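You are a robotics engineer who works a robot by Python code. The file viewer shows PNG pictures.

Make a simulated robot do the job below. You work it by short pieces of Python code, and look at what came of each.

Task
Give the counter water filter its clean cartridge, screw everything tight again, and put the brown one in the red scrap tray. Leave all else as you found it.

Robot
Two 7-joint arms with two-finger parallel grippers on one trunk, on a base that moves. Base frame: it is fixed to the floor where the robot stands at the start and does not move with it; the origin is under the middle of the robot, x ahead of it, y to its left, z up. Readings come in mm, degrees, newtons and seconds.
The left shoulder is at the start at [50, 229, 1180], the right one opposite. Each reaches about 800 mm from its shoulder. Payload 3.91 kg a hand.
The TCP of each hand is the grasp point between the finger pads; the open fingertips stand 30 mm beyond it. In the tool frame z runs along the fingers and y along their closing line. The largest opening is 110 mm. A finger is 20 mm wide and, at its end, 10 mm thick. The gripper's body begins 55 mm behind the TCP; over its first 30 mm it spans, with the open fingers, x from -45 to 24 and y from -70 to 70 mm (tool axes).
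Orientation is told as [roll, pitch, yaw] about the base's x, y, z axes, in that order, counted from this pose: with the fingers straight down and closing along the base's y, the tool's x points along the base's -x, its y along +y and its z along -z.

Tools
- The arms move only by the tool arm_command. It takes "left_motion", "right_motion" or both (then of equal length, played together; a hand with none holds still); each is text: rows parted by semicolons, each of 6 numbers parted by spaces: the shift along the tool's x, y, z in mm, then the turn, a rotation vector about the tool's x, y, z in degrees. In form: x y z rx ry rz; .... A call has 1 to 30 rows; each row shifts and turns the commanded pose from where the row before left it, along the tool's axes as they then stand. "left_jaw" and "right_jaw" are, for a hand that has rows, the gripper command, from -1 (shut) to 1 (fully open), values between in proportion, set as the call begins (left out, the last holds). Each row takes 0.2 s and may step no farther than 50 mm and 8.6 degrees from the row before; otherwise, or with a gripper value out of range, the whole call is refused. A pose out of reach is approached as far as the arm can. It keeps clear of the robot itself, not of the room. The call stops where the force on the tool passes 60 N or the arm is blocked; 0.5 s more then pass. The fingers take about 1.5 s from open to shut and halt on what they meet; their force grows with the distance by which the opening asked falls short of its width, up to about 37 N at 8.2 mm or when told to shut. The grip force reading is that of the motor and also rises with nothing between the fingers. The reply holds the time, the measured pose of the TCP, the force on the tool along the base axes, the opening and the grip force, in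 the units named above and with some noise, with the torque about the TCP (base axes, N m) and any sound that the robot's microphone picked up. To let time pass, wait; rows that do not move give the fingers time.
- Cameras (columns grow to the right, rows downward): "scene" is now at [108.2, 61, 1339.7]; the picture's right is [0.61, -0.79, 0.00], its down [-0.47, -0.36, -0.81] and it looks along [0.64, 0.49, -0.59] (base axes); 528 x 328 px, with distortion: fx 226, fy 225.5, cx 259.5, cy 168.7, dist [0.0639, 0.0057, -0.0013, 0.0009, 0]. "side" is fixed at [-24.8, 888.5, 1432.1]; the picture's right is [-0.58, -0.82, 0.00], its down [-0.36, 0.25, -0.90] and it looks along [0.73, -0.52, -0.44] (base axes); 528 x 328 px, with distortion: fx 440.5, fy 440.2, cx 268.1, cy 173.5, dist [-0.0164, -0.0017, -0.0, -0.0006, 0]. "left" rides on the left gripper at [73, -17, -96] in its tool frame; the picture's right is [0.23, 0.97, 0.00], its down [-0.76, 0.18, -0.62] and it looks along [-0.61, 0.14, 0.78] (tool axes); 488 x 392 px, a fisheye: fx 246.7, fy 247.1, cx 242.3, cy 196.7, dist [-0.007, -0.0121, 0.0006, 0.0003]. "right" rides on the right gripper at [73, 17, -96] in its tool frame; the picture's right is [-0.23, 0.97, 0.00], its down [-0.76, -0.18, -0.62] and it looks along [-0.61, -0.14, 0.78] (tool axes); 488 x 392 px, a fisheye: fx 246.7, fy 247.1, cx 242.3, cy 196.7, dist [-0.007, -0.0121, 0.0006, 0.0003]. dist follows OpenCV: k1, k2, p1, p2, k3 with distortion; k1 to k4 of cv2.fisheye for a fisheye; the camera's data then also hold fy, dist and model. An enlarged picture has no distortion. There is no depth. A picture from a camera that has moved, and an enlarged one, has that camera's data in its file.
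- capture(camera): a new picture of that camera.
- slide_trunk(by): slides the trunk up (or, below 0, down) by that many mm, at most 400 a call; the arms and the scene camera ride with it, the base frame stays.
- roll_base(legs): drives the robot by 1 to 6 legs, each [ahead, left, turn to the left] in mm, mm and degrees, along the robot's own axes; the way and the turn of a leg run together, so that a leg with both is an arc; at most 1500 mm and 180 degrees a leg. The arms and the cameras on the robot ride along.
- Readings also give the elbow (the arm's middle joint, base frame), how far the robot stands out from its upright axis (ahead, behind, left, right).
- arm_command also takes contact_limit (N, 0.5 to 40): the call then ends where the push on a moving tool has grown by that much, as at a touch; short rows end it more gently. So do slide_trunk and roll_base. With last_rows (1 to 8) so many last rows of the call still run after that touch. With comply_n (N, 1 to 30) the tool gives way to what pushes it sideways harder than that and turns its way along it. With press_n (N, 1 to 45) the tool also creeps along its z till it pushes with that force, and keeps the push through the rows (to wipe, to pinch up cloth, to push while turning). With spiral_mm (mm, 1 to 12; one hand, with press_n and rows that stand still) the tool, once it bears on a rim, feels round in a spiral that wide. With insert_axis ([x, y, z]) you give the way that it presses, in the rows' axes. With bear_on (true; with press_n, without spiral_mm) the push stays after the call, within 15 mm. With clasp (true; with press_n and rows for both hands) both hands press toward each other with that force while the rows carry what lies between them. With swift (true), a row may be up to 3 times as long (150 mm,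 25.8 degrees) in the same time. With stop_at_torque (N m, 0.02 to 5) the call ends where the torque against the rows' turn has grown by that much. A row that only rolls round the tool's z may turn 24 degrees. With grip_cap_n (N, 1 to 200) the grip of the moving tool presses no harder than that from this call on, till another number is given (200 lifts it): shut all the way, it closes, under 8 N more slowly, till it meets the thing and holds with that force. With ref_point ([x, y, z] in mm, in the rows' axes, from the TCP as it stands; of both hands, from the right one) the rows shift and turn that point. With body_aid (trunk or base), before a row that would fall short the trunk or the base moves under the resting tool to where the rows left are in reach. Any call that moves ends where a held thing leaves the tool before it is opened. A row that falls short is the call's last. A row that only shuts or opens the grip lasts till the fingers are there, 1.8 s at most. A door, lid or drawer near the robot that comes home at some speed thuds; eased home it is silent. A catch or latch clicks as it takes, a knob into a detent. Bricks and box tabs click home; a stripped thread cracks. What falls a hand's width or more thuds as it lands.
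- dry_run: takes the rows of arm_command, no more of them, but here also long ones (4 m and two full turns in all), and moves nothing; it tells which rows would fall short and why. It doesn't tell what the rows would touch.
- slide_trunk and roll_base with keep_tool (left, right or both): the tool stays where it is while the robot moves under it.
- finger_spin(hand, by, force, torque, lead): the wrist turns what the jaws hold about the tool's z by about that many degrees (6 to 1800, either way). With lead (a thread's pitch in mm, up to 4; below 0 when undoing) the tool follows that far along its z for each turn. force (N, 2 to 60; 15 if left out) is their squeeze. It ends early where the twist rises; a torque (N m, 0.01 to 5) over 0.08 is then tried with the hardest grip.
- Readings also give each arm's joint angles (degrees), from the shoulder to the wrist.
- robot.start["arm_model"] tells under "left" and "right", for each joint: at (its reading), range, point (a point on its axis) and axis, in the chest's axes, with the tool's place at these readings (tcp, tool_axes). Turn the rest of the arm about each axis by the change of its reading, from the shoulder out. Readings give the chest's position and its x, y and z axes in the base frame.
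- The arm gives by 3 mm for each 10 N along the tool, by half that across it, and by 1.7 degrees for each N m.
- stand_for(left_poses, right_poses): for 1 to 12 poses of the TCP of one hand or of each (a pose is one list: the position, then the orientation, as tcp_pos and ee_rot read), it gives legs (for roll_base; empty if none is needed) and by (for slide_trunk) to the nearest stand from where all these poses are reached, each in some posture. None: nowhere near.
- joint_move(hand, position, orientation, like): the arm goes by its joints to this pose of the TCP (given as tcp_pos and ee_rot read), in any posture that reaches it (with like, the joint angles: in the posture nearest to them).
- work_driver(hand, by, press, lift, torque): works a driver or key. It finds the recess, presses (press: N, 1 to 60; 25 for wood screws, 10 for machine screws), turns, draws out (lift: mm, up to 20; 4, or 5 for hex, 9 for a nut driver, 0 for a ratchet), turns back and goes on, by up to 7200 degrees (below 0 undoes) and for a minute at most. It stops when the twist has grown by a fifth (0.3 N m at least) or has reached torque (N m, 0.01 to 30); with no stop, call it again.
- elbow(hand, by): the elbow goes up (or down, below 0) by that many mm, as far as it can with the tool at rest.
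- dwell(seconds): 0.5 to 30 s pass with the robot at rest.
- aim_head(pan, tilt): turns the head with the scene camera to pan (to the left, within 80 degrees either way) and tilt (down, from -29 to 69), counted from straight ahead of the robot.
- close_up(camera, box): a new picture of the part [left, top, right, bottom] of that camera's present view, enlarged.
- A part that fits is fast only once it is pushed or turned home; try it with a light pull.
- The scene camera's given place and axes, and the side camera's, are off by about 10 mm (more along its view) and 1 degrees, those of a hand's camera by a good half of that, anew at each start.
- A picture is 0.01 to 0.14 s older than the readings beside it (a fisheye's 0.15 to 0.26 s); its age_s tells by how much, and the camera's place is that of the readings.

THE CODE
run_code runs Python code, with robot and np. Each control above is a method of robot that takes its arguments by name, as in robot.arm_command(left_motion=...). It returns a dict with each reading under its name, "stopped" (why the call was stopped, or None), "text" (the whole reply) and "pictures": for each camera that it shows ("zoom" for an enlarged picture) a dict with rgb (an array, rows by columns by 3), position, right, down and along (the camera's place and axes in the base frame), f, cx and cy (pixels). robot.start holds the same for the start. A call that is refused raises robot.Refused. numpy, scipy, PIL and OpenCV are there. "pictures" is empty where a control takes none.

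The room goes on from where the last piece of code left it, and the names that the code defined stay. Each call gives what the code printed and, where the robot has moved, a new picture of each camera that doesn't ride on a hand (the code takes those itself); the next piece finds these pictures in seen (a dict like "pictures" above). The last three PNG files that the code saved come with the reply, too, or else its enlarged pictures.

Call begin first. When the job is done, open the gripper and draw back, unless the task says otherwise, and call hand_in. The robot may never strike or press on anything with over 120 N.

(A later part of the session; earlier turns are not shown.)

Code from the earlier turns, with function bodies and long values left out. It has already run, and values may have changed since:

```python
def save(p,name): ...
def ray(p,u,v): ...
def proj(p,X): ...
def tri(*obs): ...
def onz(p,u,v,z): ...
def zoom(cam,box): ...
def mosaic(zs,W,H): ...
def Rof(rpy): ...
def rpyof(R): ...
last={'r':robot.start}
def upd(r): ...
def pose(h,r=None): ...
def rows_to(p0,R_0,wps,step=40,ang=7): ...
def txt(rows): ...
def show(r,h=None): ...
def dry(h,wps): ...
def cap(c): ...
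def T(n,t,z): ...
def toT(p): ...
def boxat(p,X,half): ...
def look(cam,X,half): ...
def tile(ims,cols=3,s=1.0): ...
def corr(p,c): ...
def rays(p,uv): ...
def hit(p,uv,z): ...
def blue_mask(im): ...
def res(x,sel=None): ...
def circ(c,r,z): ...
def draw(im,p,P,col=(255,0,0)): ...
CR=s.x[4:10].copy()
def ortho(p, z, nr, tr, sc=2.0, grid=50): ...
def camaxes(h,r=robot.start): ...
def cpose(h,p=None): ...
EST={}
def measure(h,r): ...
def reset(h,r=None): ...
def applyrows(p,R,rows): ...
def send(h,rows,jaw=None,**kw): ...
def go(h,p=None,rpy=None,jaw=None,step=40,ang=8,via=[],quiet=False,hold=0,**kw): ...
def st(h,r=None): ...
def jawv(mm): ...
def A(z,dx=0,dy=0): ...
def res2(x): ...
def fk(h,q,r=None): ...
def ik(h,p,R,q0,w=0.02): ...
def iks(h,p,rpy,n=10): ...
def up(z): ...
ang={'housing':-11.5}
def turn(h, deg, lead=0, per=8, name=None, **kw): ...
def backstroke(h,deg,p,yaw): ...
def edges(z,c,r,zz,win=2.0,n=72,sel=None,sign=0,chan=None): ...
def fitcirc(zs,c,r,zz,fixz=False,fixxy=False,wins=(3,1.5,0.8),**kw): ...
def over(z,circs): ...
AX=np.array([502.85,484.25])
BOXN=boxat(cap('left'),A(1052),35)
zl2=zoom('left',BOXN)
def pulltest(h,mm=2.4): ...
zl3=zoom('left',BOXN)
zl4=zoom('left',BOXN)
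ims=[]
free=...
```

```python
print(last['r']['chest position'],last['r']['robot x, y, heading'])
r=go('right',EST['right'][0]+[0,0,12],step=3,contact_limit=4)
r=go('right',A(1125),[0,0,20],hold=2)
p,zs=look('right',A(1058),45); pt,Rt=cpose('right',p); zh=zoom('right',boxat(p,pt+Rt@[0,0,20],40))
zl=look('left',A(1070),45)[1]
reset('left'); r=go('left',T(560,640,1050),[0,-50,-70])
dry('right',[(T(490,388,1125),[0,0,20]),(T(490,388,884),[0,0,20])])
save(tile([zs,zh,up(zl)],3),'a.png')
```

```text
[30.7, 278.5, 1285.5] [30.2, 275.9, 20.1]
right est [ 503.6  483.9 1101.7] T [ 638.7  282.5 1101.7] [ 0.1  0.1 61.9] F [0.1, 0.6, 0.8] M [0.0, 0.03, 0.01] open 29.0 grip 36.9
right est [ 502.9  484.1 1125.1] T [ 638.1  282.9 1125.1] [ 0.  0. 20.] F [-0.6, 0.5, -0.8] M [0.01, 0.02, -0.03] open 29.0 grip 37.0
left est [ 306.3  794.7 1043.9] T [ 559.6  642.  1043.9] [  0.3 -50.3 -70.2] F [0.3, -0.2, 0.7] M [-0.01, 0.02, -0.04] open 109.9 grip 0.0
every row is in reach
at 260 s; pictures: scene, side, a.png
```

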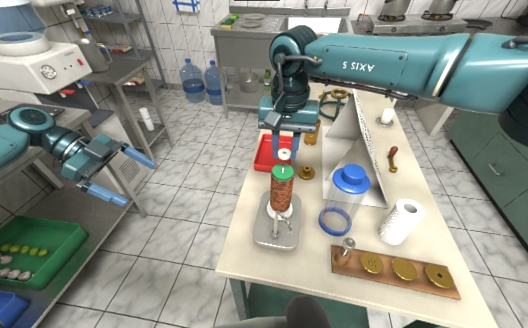

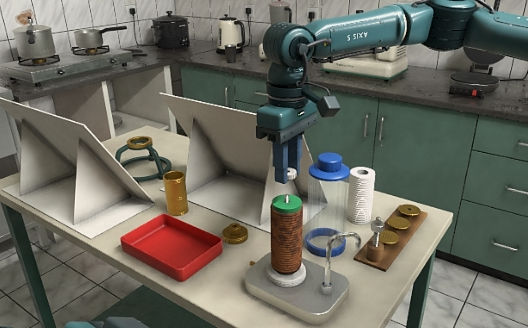

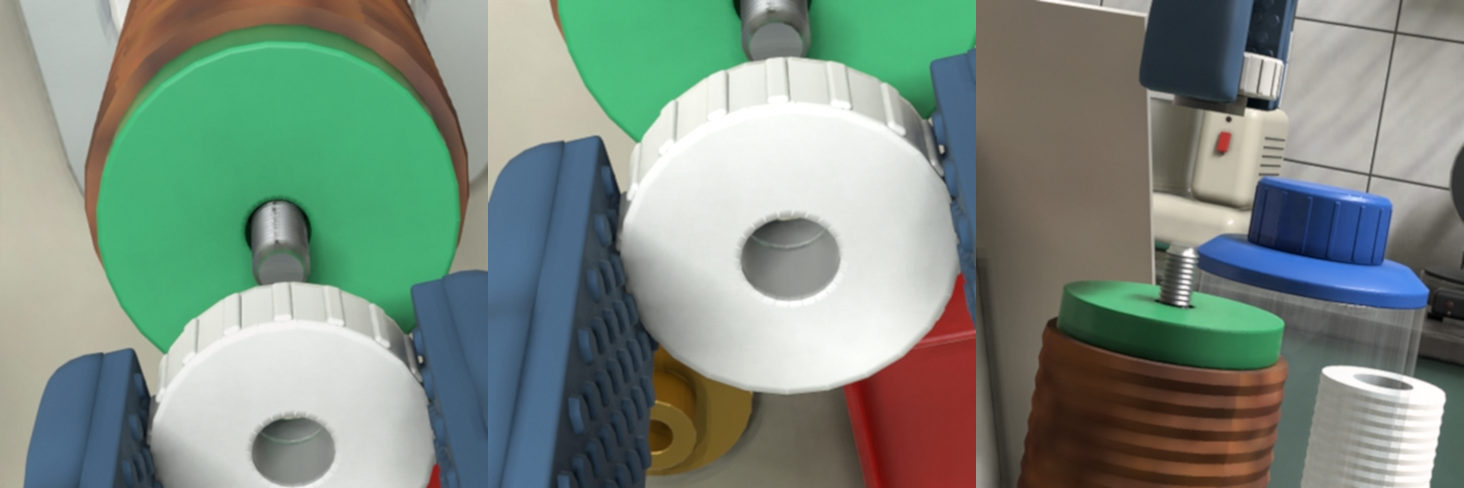

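```python
ZNH=(corr(zh,CR),pt,Rt)
reset('right')
r=go('right',T(492,386,1125),[0,0,20],step=30)
r=go('right',T(492,386,990),[0,0,20],step=25,contact_limit=6)
p=cap('right'); save(tile([ortho(corr(p,CR),852,(420,720),(200,480),1.6),zoom('scene',[180,130,340,290])],2),'a.png')
print(r['chest position'],toT(r['right_elbow']),r['right_joint angles'])
```

```text
right est [ 331.   531.5 1124.2] T [ 492.8  386.3 1124.2] [ 0.  0. 20.] F [1.1, 0.1, 0.0] M [0.03, -0.02, 0.0] open 29.0 grip 36.6
right est [330.3 530.8 989.4] T [492.  385.8 989.4] [ 0.   0.1 20. ] F [-0.3, 0.9, -0.8] M [0.04, -0.03, 0.01] open 29.0 grip 37.1
[30.7, 278.5, 1285.8] [ 473.7  101.  1274.5] [89.2, -10.8, -109.3, 79.9, -87.2, 71.0, -89.3]
at 268 s; pictures: scene, side, a.png
```

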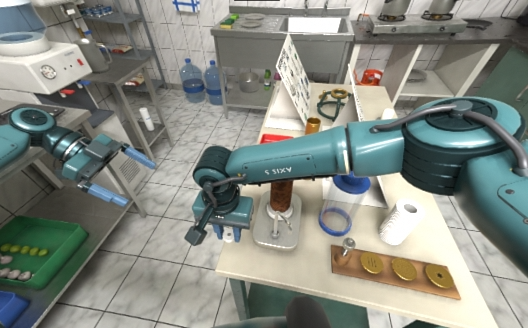

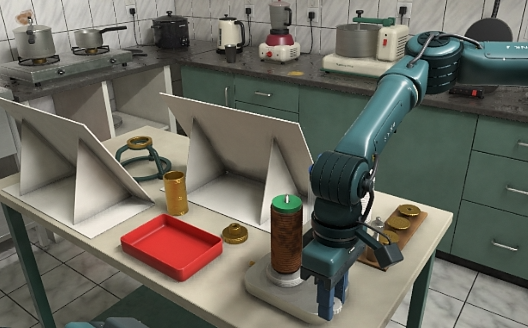

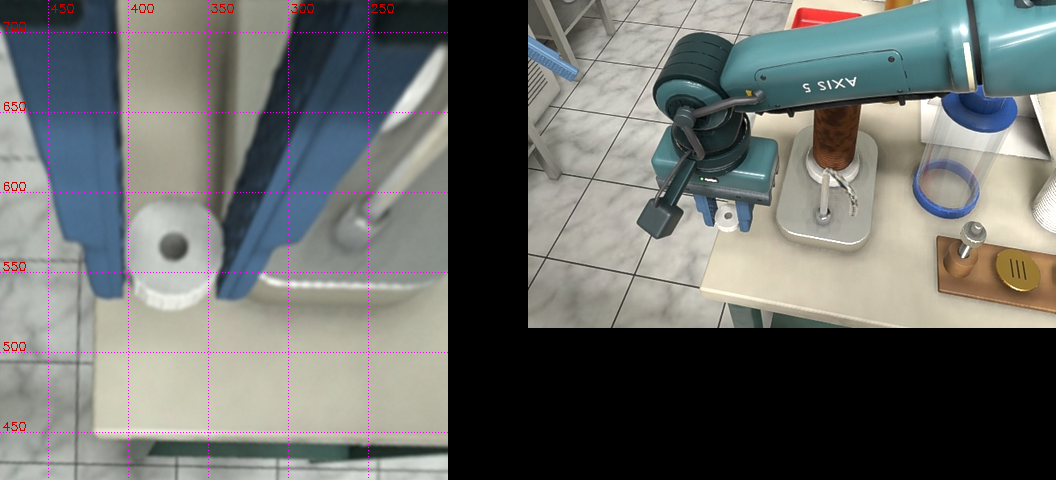

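```python
r=go('right',T(492,386,897),[0,0,20],step=15,contact_limit=5)
if not r['stopped']: r=go('right',T(492,386,878),[0,0,20],step=1,contact_limit=3)
r=go('right',EST['right'][0]-[0,0,0.4],hold=2)
NP=EST['right'][0].copy()
if 880<NP[2]<892:
    r=go('right',jaw=jawv(42),hold=4)
    r=go('right',NP+[0,0,35],[0,0,20],step=10,hold=2)
    p,z=look('right',NP-[0,0,20],45); ZNP=corr(z,CR)
    x,e=fitcirc([ZNP],NP,4.38,NP[2]-19.5,fixz=True,wins=(3,1.5,0.8),sign=1); print(x,e)
    save(over(ZNP,[x]),'a.png')
```

```text
right est [330.3 531.1 896.7] T [492.  386.1 896.7] [ 0.  0. 20.] F [-1.0, -1.3, -0.4] M [0.02, 0.02, -0.01] open 29.0 grip 37.0
right est [329.6 530.7 892.8] T [491.2 386.  892.8] [ 0.1  0.1 20. ] F [-0.5, 0.0, 1.2] M [0.0, -0.03, 0.02] open 29.0 grip 36.8
  STOPPED stopped in row 9 (right hand): the force on the tool changed by as much as was asked; the commanded pose now lies on the row's line, as far along as the tool got
  | stopped in row 9 (right hand): the force on the tool changed by as much as was asked; the commanded pose now lies on the row's line, as far along as the tool got
right est [329.6 530.6 893.1] T [491.2 385.9 893.1] [ 0.1  0.1 20. ] F [-0.7, 0.0, -1.1] M [0.01, 0.0, 0.03] open 29.0 grip 37.0
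at 275 s; pictures: scene, side
```

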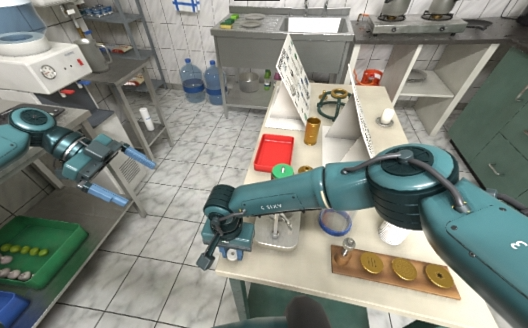

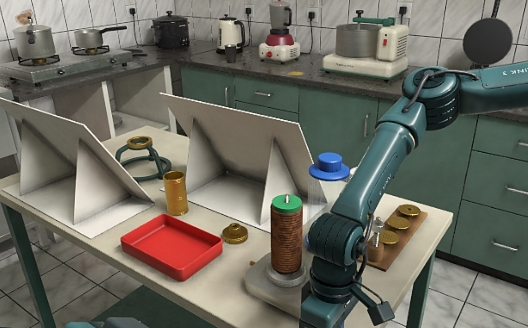

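```python
def feel(h,maxmm,step=1.0,thr=2.0,d=np.array([0,0,-1.])):
    r=send(h,[[0]*6]*3); f0=np.array(r[h+'_wrist_force'])
    for i in range(int(maxmm/step)):
        r=send(h,[list(EST[h][1].T@d*step)+[0,0,0]]+[[0]*6]*3); f=np.array(r[h+'_wrist_force'])-f0
        print('  ',EST[h][0].round(1),f.round(1),r[h+'_moment'])
        if -f@d>thr or r['stopped']: return True
    return False
print(feel('right',12))
```

```text
[329.5 530.9 892.6] [-0.5  0.5  0.1] [-0.05, -0.01, 0.02]
   [329.4 531.  892. ] [ 0.3  0.7 -0.2] [0.04, 0.0, 0.0]
   [329.6 531.2 891.2] [-0.1 -0.9  4.5] [0.0, -0.04, 0.0]
True
at 278 s; pictures: scene, side
```

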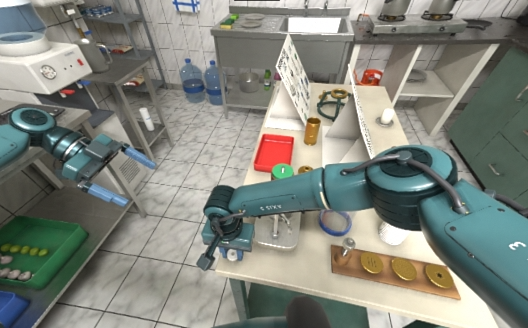

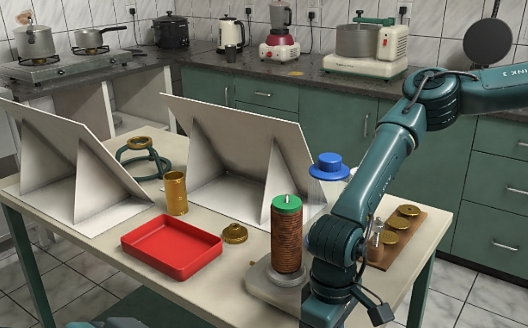

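```python
r=go('right',EST['right'][0]+[0,0,0.6],hold=2)
NP=EST['right'][0].copy()
p,z=look('left',NP-[0,0,25],30); p2,z2=look('left',NP+[0,0,60],110)
save(tile([up(z),up(z2)],2),'a.png')
```

```text
right est [329.7 531.2 891.8] T [491.6 386.4 891.8] [ 0.1  0.1 20. ] F [0.3, -0.3, 3.5] M [-0.02, -0.03, 0.01] open 29.0 grip 37.1
at 279 s; pictures: scene, side, a.png
```

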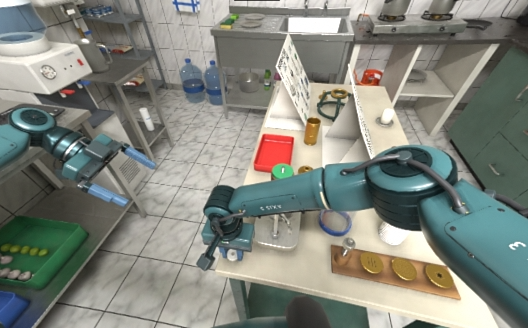

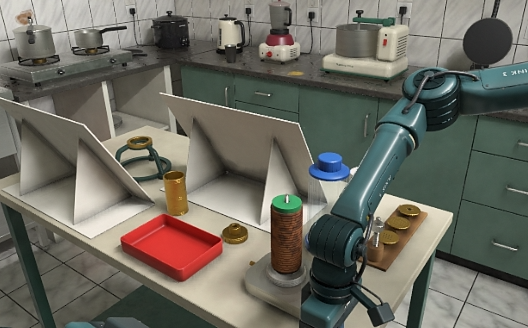

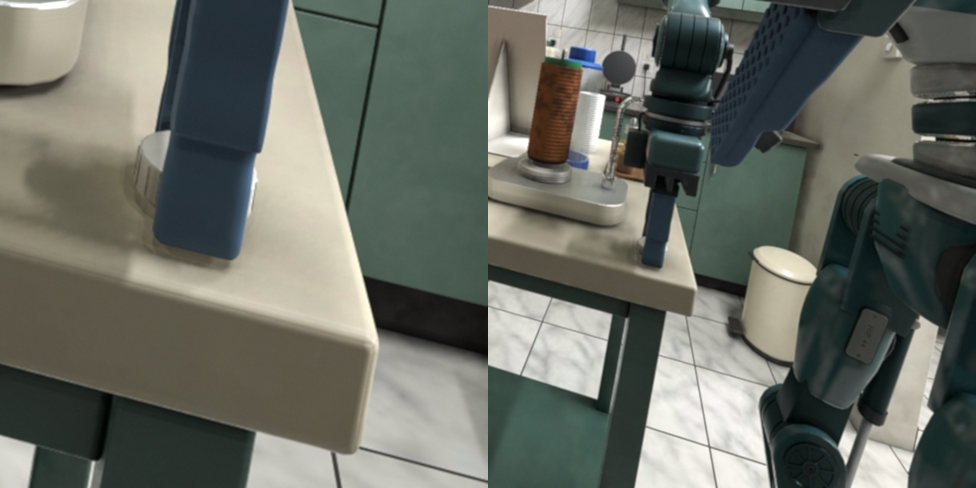

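```python
r=go('right',EST['right'][0]+[0,0,0.6],hold=1,quiet=True)
r=go('right',jaw=jawv(42),hold=4)
r=go('right',NP+[0,0,35],[0,0,20],step=10,hold=2)
p,z=look('right',NP-[0,0,20],45); ZNP=corr(z,CR)
x,e=fitcirc([ZNP],NP,4.38,NP[2]-19.5,fixz=True,wins=(3,1.5,0.8),sign=1); print(x,e); NUTP=x.copy()
r=go('right',T(492,386,1125),[0,0,20],jaw=jawv(68))
r=go('right',A(1125),[0,0,-70],hold=2)
p,z=look('right',A(1046),45); z=corr(z,CR)
g,e=fitcirc([z],AX,26,1046,fixz=True); print(g,e)
dry('right',[(T(580,386,1125),[0,0,-70]),(T(580,386,890),[0,0,-70])])
save(tile([over(ZNP,[x]),over(z,[g])],2),'a.png')
```

```text
right est [329.5 531.2 892.4] T [491.3 386.4 892.4] [ 0.1  0.1 20. ] F [-1.1, 0.4, -0.3] M [0.0, 0.01, 0.0] open 41.8 grip 0.0
right est [329.8 531.1 926.8] T [491.6 386.2 926.8] [ 0.   0.1 20. ] F [0.8, -0.2, -0.2] M [-0.01, 0.01, 0.02] open 41.8 grip 0.1
[329.28 531.33 872.35   4.38] 0.05
right est [ 330.7  530.9 1125.6] T [ 492.3  385.8 1125.6] [-0.1 -0.1 20. ] F [0.7, 0.7, -0.7] M [0.03, 0.0, -0.02] open 67.6 grip 0.0
right est [ 502.5  484.1 1124.7] T [ 637.8  283.1 1124.7] [ -0.   -0.  -70.1] F [-0.5, -0.1, 0.1] M [0.0, 0.05, 0.01] open 67.6 grip 0.0
[ 504.1   483.53 1046.     26.29] 0.08
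every row is in reach
at 287 s; pictures: scene, side, a.png
```

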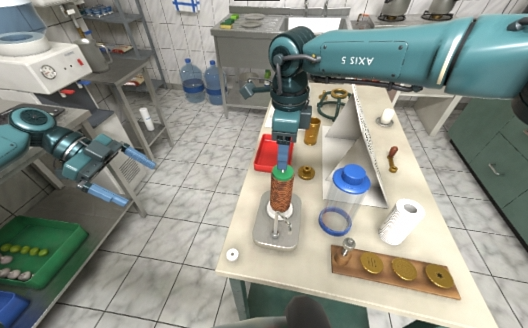

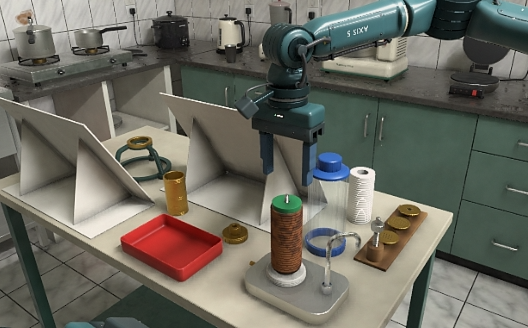

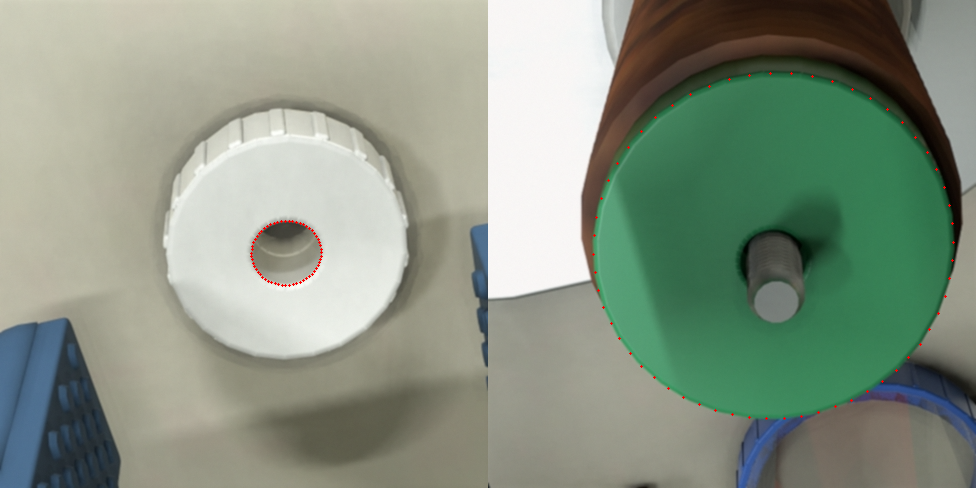

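```python
r=go('right',A(1080,0.3,0),[0,0,-70],step=15)
r=go('right',A(1068,0.3,0),[0,0,-70],step=3,contact_limit=4)
zl0=look('left',A(1045),25)[1]
r=go('right',jaw=-1,hold=3,grip_cap_n=25)
GP0=EST['right'][0].copy()
r=go('right',GP0+[0,0,25],step=2.5,contact_limit=6)
zl1=look('left',A(1045),25)[1]
r=go('right',A(1130),[0,0,-70],hold=2)
zl2=look('left',A(1070),35)[1]
p=cap('right'); pt,Rt=cpose('right',p); zh=zoom('right',boxat(p,pt+Rt@[0,0,30],65)); ZGH=(corr(zh,CR),pt,Rt)
save(tile([up(zl0),up(zl1),up(zl2),zh],2),'a.png')
```

```text
right est [ 502.3  484.6 1080. ] T [ 637.7  283.6 1080. ] [ -0.  -0. -70.] F [0.5, 0.3, 0.1] M [-0.01, 0.0, 0.0] open 67.6 grip 0.1
right est [ 503.3  484.3 1067.8] T [ 638.5  282.9 1067.8] [ -0.   -0.1 -70. ] F [-0.2, 0.0, -0.9] M [-0.06, -0.02, -0.01] open 67.6 grip 0.1
right est [ 503.2  484.3 1067.6] T [ 638.5  283.  1067.6] [  0.1  -0.1 -70. ] F [-0.2, 0.9, -0.7] M [-0.02, 0.03, 0.04] open 57.4 grip 21.3
right est [ 503.   485.2 1072.4] T [ 638.6  283.9 1072.4] [  0.4  -0.  -70. ] F [-0.6, 0.0, 1.2] M [-0.03, 0.01, 0.01] open 49.4 grip 19.7
  STOPPED stopped in row 4 (right hand): the held thing left the tool; the commanded pose is now the measured one
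  | stopped in row 4 (right hand): the held thing left the tool; the commanded pose is now the measured one
right est [ 502.9  485.4 1131.2] T [ 638.6  284.2 1131.2] [  0.  -0. -70.] F [-0.1, -1.7, -0.1] M [-0.02, 0.02, -0.01] open 49.4 grip 19.3
at 292 s; pictures: scene, side, a.png
```

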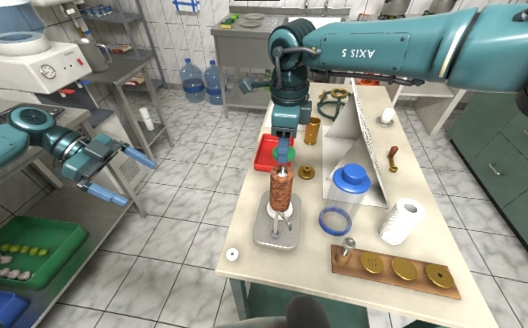

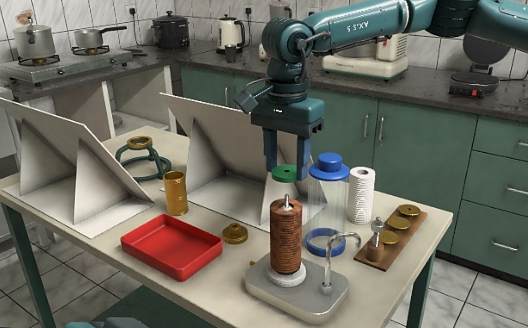

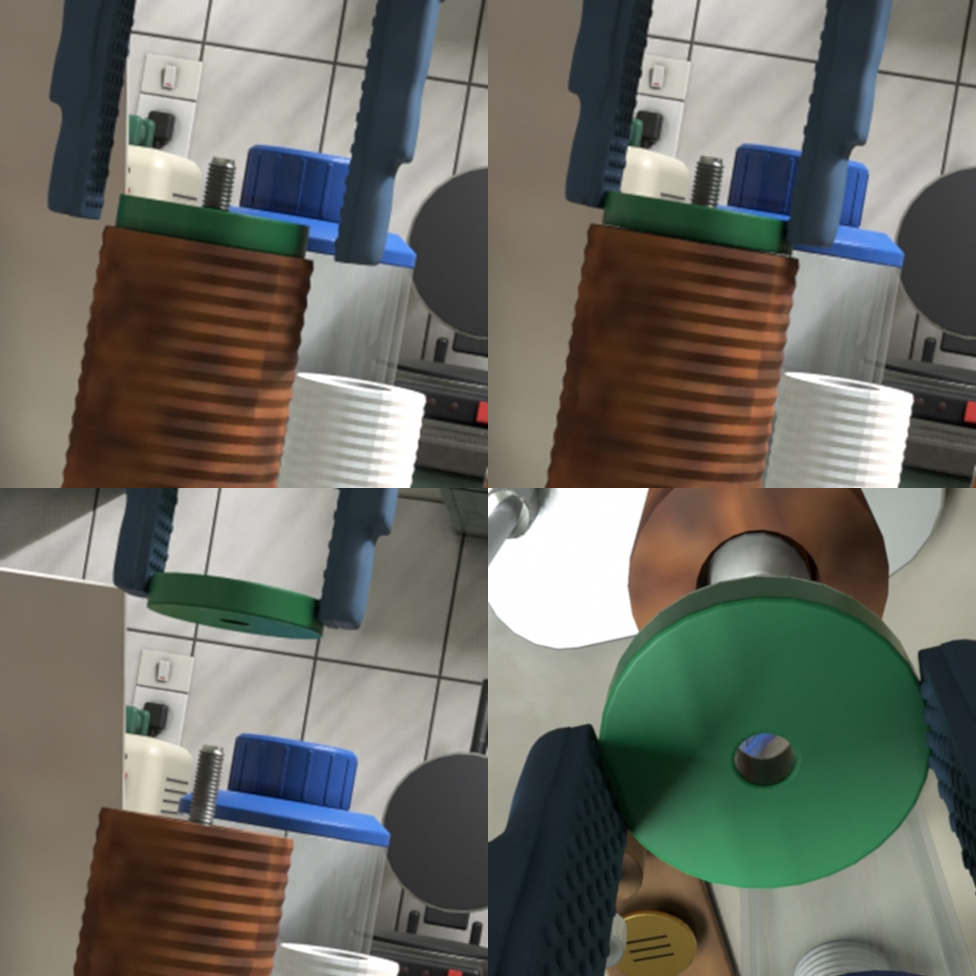

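```python
r=go('right',T(580,386,1131),[0,0,-70],step=15)
r=go('right',T(580,386,1000),[0,0,-70],step=15,contact_limit=6)
print(r['chest position'],toT(r['right_elbow']),r['right_joint angles'])
p=cap('right'); p2,z2=look('left',T(580,340,1000),110)
save(tile([p,up(z2)],2),'a.png')
```

```text
right est [ 413.4  560.7 1131.8] T [ 580.2  385.5 1131.8] [  0.   -0.  -70.1] F [0.0, -0.7, -0.1] M [-0.01, 0.0, 0.02] open 49.4 grip 19.5
right est [413.6 561.1 999.8] T [580.5 385.8 999.8] [ -0.   -0.  -70.1] F [0.6, -0.6, -0.7] M [0.02, 0.03, 0.04] open 49.4 grip 19.4
[30.4, 277.8, 1283.4] [ 470.2  122.5 1278.9] [90.8, -14.8, -112.3, 58.4, -77.1, 71.5, -18.6]
at 300 s; pictures: scene, side, a.png
```

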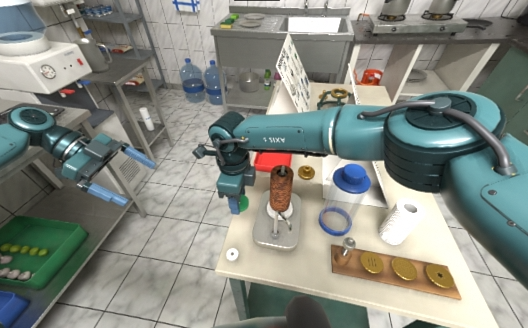

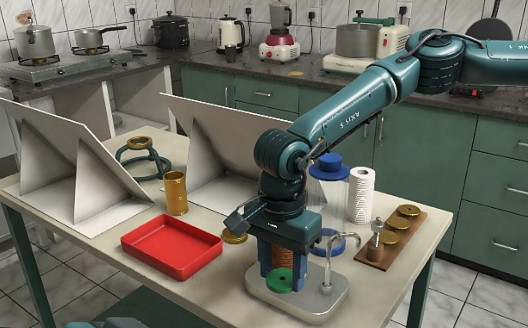

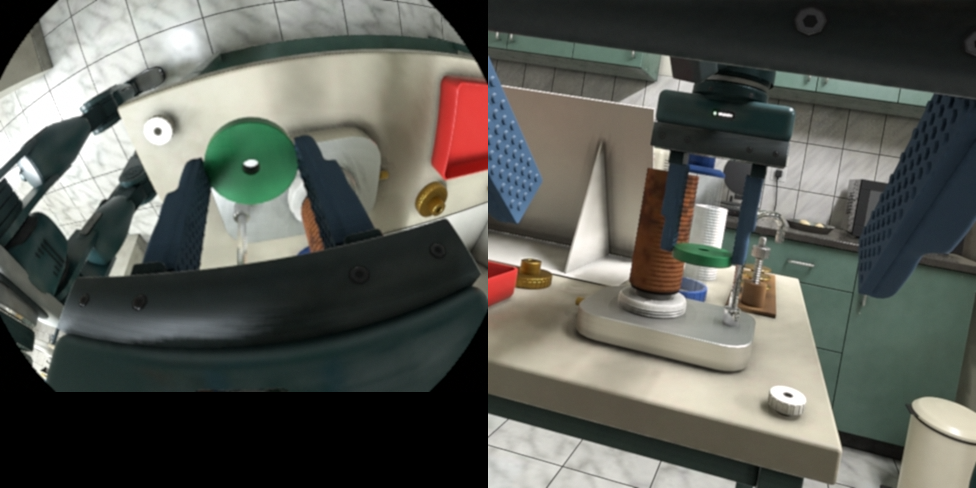

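```python
r=go('right',T(580,386,900),[0,0,-70],step=15,contact_limit=5)
if not r['stopped']:
    r=go('right',T(580,386,896.5),[0,0,-70],step=1.5,contact_limit=3)
    ok=feel('right',8,thr=1.5); print(ok)
p2,z2=look('left',T(580,386,875),35); save(up(z2),'a.png')
```

```text
right est [413.2 561.3 899.7] T [580.3 386.2 899.7] [ -0.  -0. -70.] F [-0.3, 0.7, -1.1] M [0.01, -0.04, -0.01] open 49.4 grip 19.6
right est [413.1 560.9 896.7] T [580.  385.8 896.7] [  0.   -0.  -70.1] F [0.7, 0.5, -0.2] M [-0.02, 0.0, -0.01] open 49.4 grip 19.4
   [413.4 560.7 895.8] [1.4 1.1 0.1] [0.02, -0.02, -0.02]
   [413.2 560.6 894.8] [-0.1  0.4 -0.7] [0.0, 0.03, -0.01]
   [413.2 560.6 893.9] [1.5 0.4 0. ] [0.02, -0.05, 0.02]
   [413.  560.4 893.1] [0.6 0.5 0.7] [-0.02, -0.02, 0.01]
   [412.8 560.3 892.3] [1.1 1.  2.2] [0.01, -0.02, -0.01]
True
at 311 s; pictures: scene, side, a.png
```

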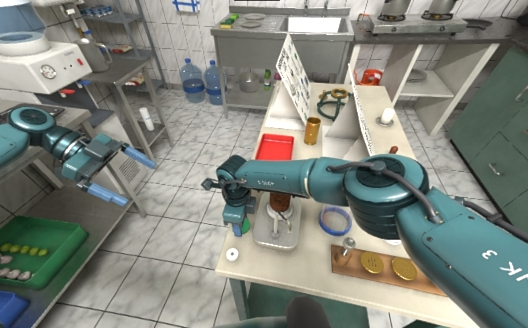

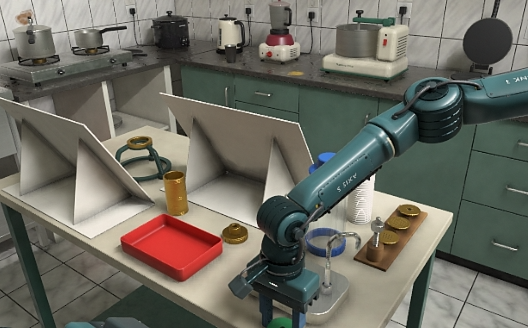

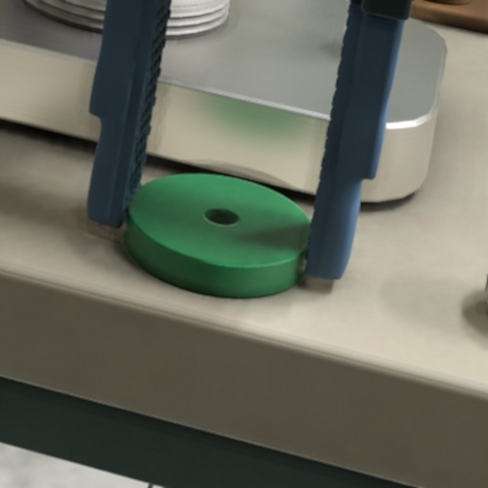

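```python
GP=EST['right'][0].copy()
r=go('right',jaw=jawv(66),hold=5,grip_cap_n=200)
r=go('right',GP+[0,0,45],[0,0,-70],step=10,hold=2)
p,z=look('right',GP-[0,0,25],60); ZGP=corr(z,CR)
x,e=fitcirc([ZGP],GP,26,868,fixz=True); print('cap',x,e); CAPP=x.copy()
r=go('right',T(580,386,1130),[0,0,-70])
r=go('right',A(1120),[0,0,20],hold=2)
p,z=look('right',A(1036),45); zc=corr(z,CR); pa=corr(p,CR)
r=go('right',T(690,290,1170),[0,-10,20],hold=2)
pb=corr(cap('right'),CR)
save(tile([over(ZGP,[x]),zc],2),'a.png')
save(tile([ortho(q,zz,(740,1100),(160,450),1.5) for q,zz in((pa,885),(pb,885),(pb,861))],3),'b.png')
```

```text
right est [412.7 560.4 892.3] T [579.5 385.4 892.3] [  0.1   0.  -69.9] F [-0.2, 0.5, 0.6] M [-0.01, 0.01, 0.01] open 65.7 grip 0.0
right est [412.7 560.4 937.4] T [579.5 385.5 937.4] [  0.1   0.  -69.8] F [-0.1, -0.5, -0.9] M [-0.01, -0.01, 0.03] open 65.7 grip 0.1
cap [412.8  561.14 868.    26.09] 0.07
right est [ 412.1  561.1 1129.8] T [ 579.1  386.3 1129.8] [  0.  -0. -70.] F [0.8, -0.1, -0.4] M [0.0, 0.01, 0.03] open 65.7 grip 0.1
right est [ 503.5  484.1 1119.7] T [ 638.7  282.7 1119.7] [-0.  0. 20.] F [0.0, 0.0, 0.0] M [-0.01, -0.02, 0.03] open 65.7 grip 0.0
right est [ 549.2  508.7 1169.5] T [ 690.   290.2 1169.5] [ 0.  -9.9 20. ] F [0.3, 0.3, -0.2] M [0.01, -0.02, 0.01] open 65.7 grip 0.0
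at 319 s; pictures: scene, side, a.png, b.png
```

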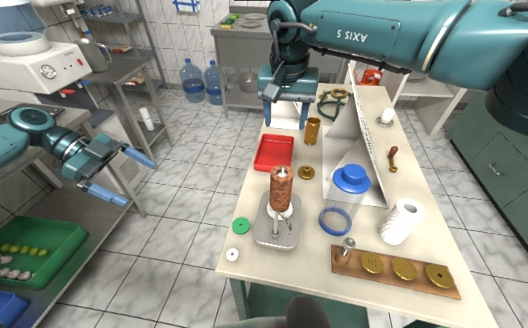

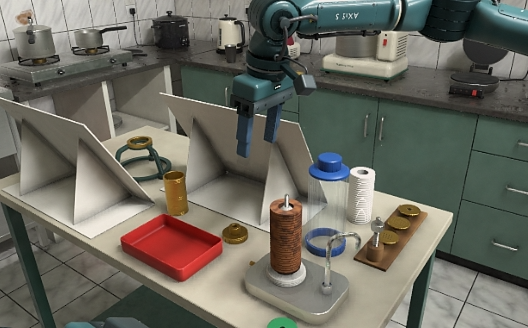

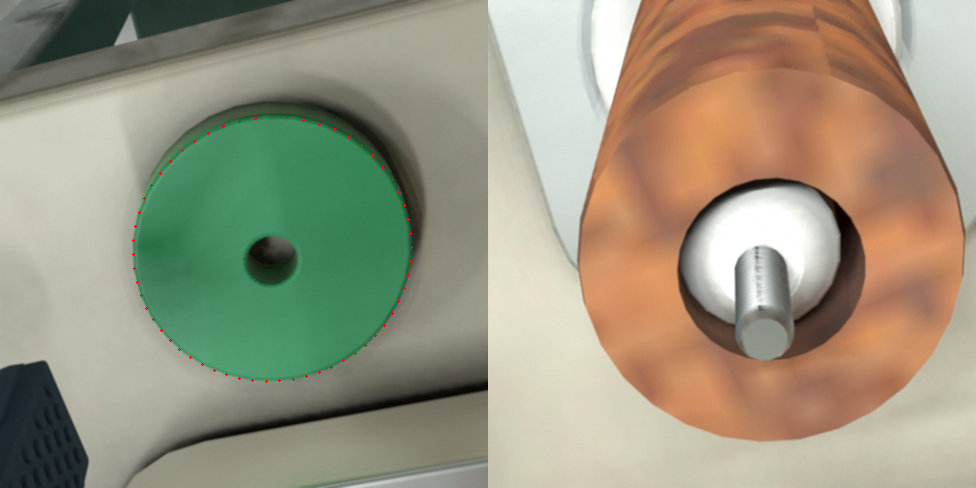

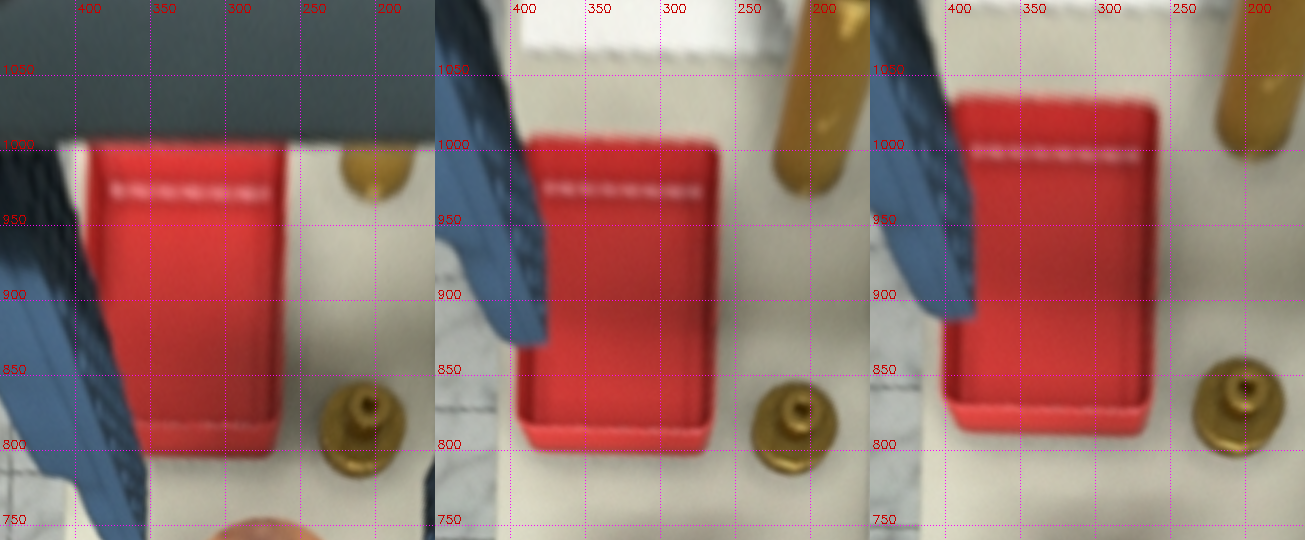

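```python
r=go('right',T(600,-28,1200),[0,0,20],via=[(T(600,200,1200),[0,0,20])])
r=upd(robot.slide_trunk(by=-100)); print(r['chest position']); reset('left'); reset('right')
r=go('right',T(625,-28,1085),[0,0,20],hold=2,jaw=jawv(76))
p,z=look('right',T(630,-28,992),55); ZW=[corr(z,CR)]
r=go('left',T(638,520,1005),[0,-55,-70],jaw=jawv(80)); print(r['left_joint angles'],toT(r['left_elbow']))
dry('left',[(T(638,284,1005),[0,-55,-70]),(T(638,284,1185),[0,-55,-70]),(T(760,345,1185),[0,-55,-25]),(T(875,330,1100),[0,-55,0]),(T(875,330,960),[0,-55,0])])
save(tile([ZW[0],zc],2),'a.png')
print(fitcirc([zc],AX,28,1037,fixz=True),fitcirc([zc],AX,13.5,1037,fixz=True),fitcirc([zc],AX,3.2,1058,fixz=True,wins=(1,0.6)))
```

```text
right est [ 572.3  178.8 1198.2] T [ 599.   -27.8 1198.2] [ 0.1 -0.  20. ] F [0.1, -0.2, 0.3] M [-0.03, -0.03, -0.07] open 65.7 grip 0.0
[30.7, 278.6, 1187.3]
right est [ 596.4  187.4 1086.4] T [ 624.5  -27.9 1086.4] [ 0.1 -0.  20. ] F [-0.1, 0.7, 0.4] M [-0.03, -0.03, 0.02] open 75.9 grip 0.1
left est [ 422.6  707.1 1005.8] T [ 639.   519.9 1005.8] [ -0.1 -55.  -70. ] F [0.3, 0.1, 0.0] M [0.01, -0.01, 0.01] open 79.9 grip 0.1
[48.6, 46.9, -32.3, 73.8, 110.6, -91.3, -74.1] [ 346.2  701.2 1057.2]
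every row is in reach
(array([ 505.01,  485.24, 1037.  ,   29.  ]), 0.08) (array([ 502.64,  483.44, 1037.  ,   11.73]), 0.3) (array([ 503.39,  484.57, 1058.  ,    2.91]), 0.2)
at 327 s; pictures: scene, side, a.png
```

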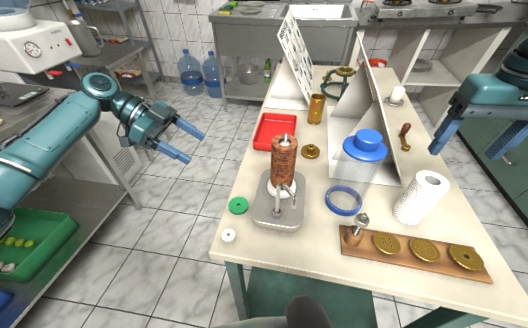

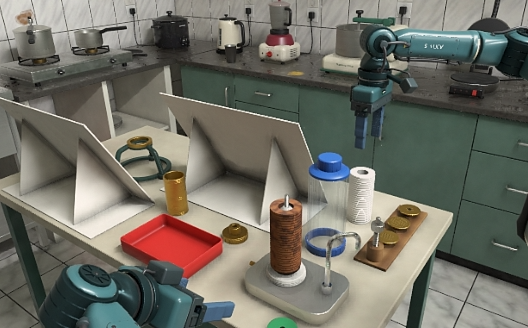

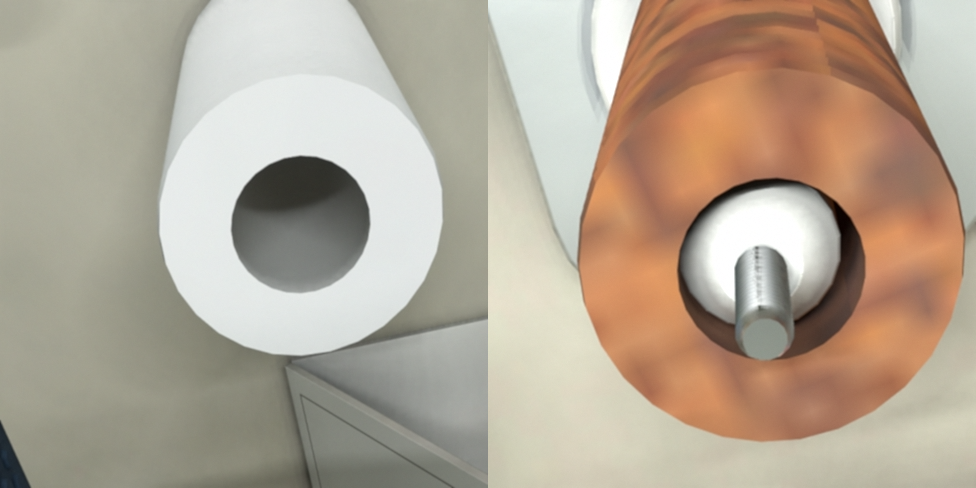

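```python
r=go('left',T(638.5,380,1005),[0,-55,-70],step=25)
zg0=look('left',A(905),45)[1]
r=go('left',T(638.5,284,1005),[0,-55,-70],step=8,contact_limit=4)
p=cap('left')
save(tile([up(zg0),up(p),zoom('scene',[200,110,330,230])],3),'a.png')
```

```text
left est [ 470.7  575.8 1005.5] T [ 639.2  380.1 1005.5] [ -0.1 -55.  -70. ] F [0.1, -0.5, -0.4] M [0.01, -0.02, 0.0] open 79.9 grip 0.1
left est [ 502.1  484.8 1005.8] T [ 637.6  283.9 1005.8] [ -0.1 -55.  -70. ] F [0.0, 0.0, 0.7] M [-0.04, 0.02, 0.01] open 79.9 grip 0.1
at 333 s; pictures: scene, side, a.png
```

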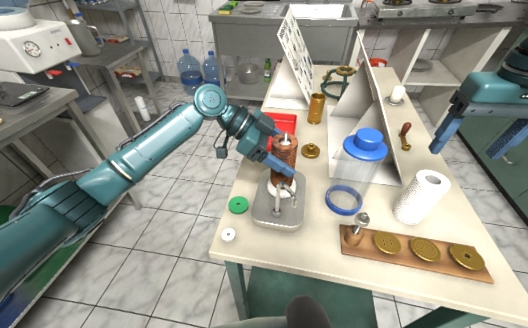

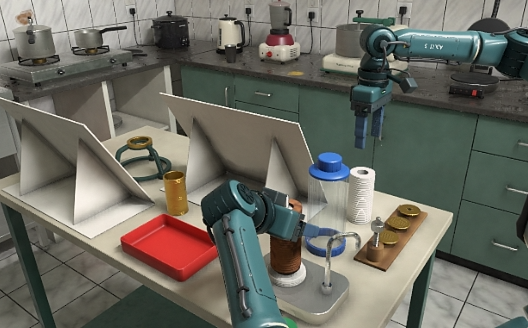

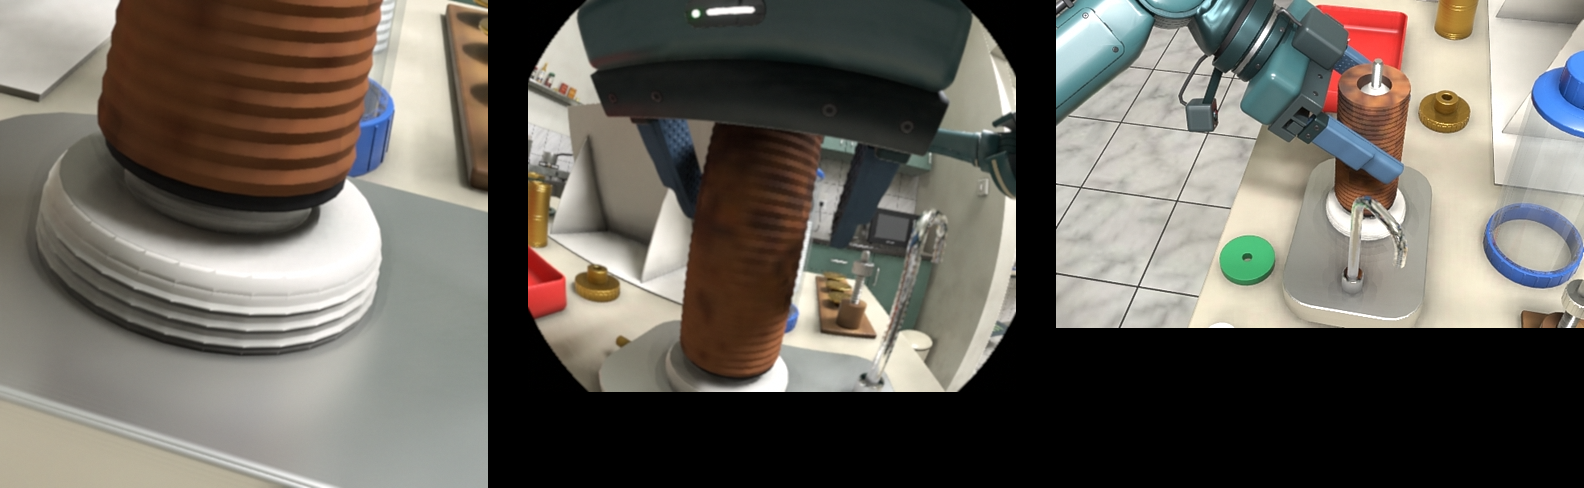

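```python
r=go('left',T(638.7,284,1005),[0,-55,-70],quiet=True)
r=go('left',jaw=-1,hold=6)
r=go('left',EST['left'][0]+[0,0,25],step=2.5,contact_limit=10,hold=2)
zs=zoom('scene',[250,160,320,215]); zd=zoom('side',[250,250,330,300]); p=cap('left')
save(tile([zs,zd,up(p)],3),'a.png')
```

```text
left est [ 502.4  485.1 1005.3] T [ 638.   284.  1005.3] [ -0.  -55.  -69.7] F [1.0, 0.0, 0.3] M [0.03, -0.03, -0.02] open 55.7 grip 36.3
left est [ 502.5  484.9 1030. ] T [ 638.   283.8 1030. ] [ -0.1 -54.9 -69.6] F [0.4, 0.7, -0.8] M [0.05, -0.02, 0.0] open 55.7 grip 36.7
at 338 s; pictures: scene, side, a.png
```

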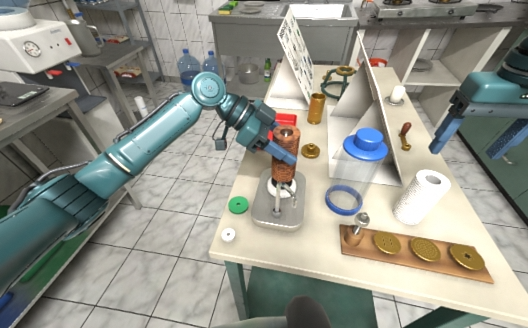

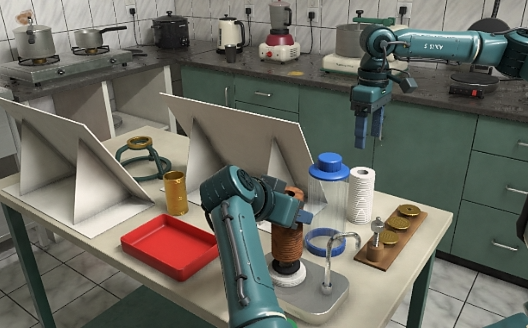

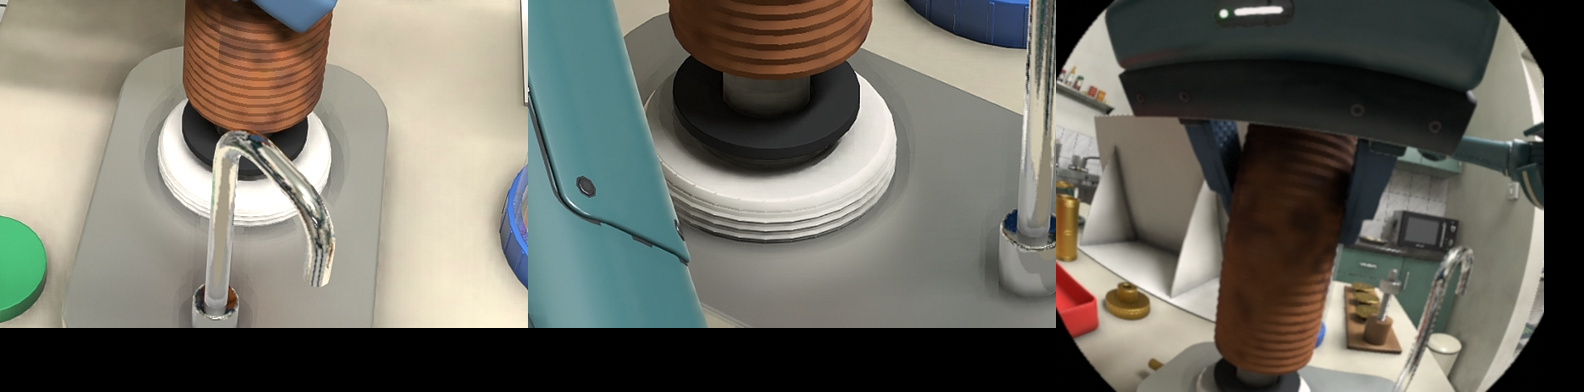

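```python
r=go('left',[EST['left'][0][0],EST['left'][0][1],1185],step=8,contact_limit=10,hold=1)
if not r['stopped']:
    zs=zoom('scene',[230,80,340,215])
    r=go('left',T(878,330,1100),[0,-55,0],via=[(T(760,345,1185),[0,-55,-25])],step=20,ang=5)
    r=go('left',T(878,330,1020),[0,-55,0],step=20,contact_limit=6); print(r['left_joint angles'],toT(r['left_elbow']), toT(fk('left',r['left_joint angles'])[2][5]))
    save(tile([zs,zoom('scene',[190,80,340,215]),zoom('side',[90,130,330,300]),up(cap('left'))],2),'a.png')
```

```text
left est [ 502.1  485.3 1184.7] T [ 637.8  284.3 1184.7] [ -0.1 -54.9 -69.6] F [0.9, -0.2, -2.0] M [-0.01, 0.0, 0.01] open 55.7 grip 37.1
left est [ 712.2  610.3 1099.3] T [ 878.   330.  1099.3] [  0. -55.   0.] F [-0.1, -0.3, -0.9] M [0.01, -0.01, -0.01] open 55.7 grip 36.6
left est [ 712.7  610.3 1020.2] T [ 878.4  329.8 1020.2] [  0. -55.   0.] F [-0.8, 0.4, -0.6] M [0.0, 0.01, -0.01] open 55.7 grip 36.0
[71.2, 10.2, -56.4, 49.6, 43.8, -45.2, 14.9] [ 470.8  518.9 1091.6] [ 731.3  385.3 1129.4]
at 352 s; pictures: scene, side, a.png
```

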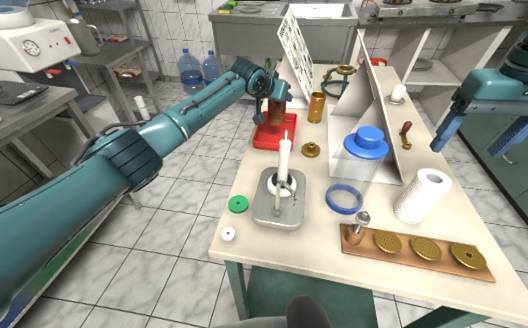

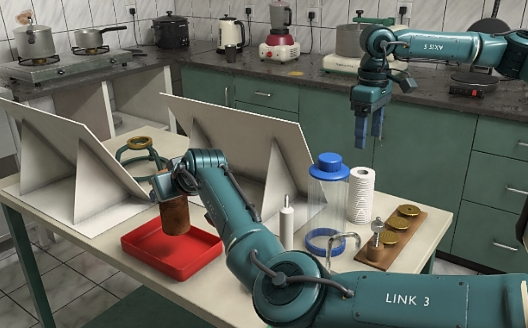

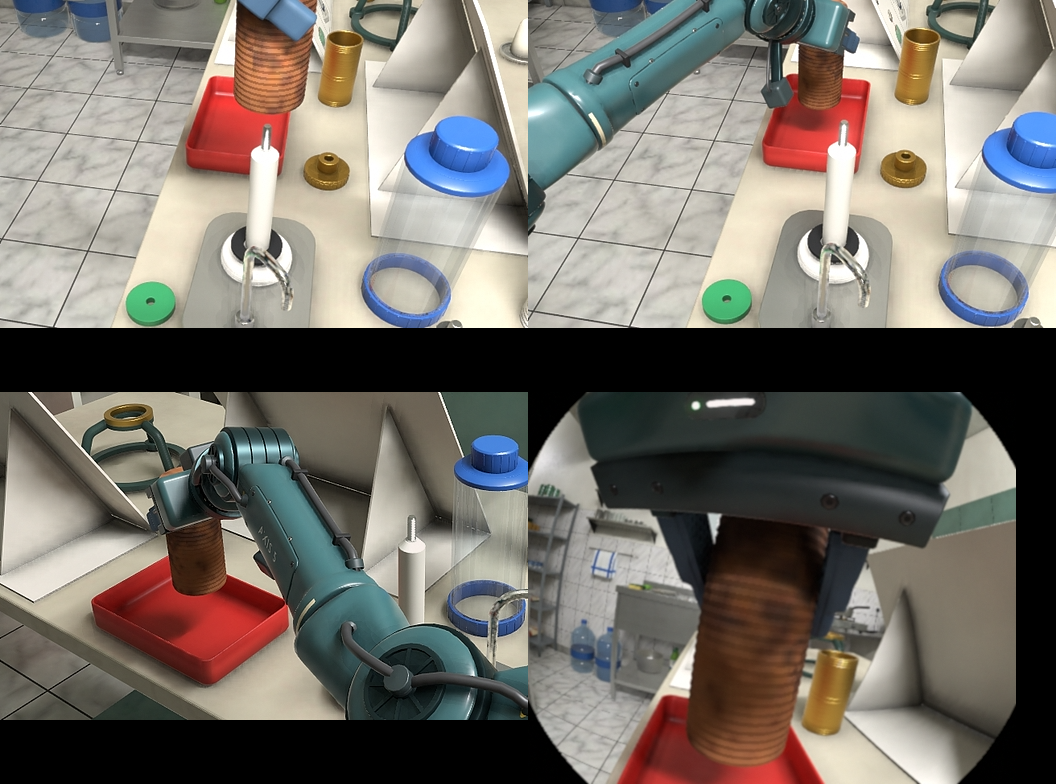

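```python
r=go('left',T(880,329,978),[0,-55,0],step=8,contact_limit=5)
if not r['stopped']: r=go('left',T(880,329,950),[0,-55,0],step=1.5,contact_limit=4)
print(feel('left',4,thr=1.5))
save(tile([zoom('scene',[220,90,330,170]),zoom('side',[100,170,260,290])],2),'a.png')
```

```text
left est [714.5 610.1 978.2] T [880.1 328.9 978.2] [  0. -55.  -0.] F [-0.6, 0.2, -2.6] M [0.03, 0.0, 0.04] open 55.7 grip 36.9
left est [714.6 610.8 955.2] T [880.4 329.6 955.2] [  0.  -55.1   0. ] F [0.8, -0.3, 0.6] M [0.0, 0.05, -0.02] open 55.7 grip 36.7
  STOPPED stopped in row 19 (left hand): the force on the tool changed by as much as was asked; the commanded pose now lies on the row's line, as far along as the tool got
  | stopped in row 19 (left hand): the force on the tool changed by as much as was asked; the commanded pose now lies on the row's line, as far along as the tool got
   [714.5 610.9 955.1] [0.8 1.5 2. ] [-0.01, 0.03, -0.02]
True
at 361 s; pictures: scene, side, a.png
```

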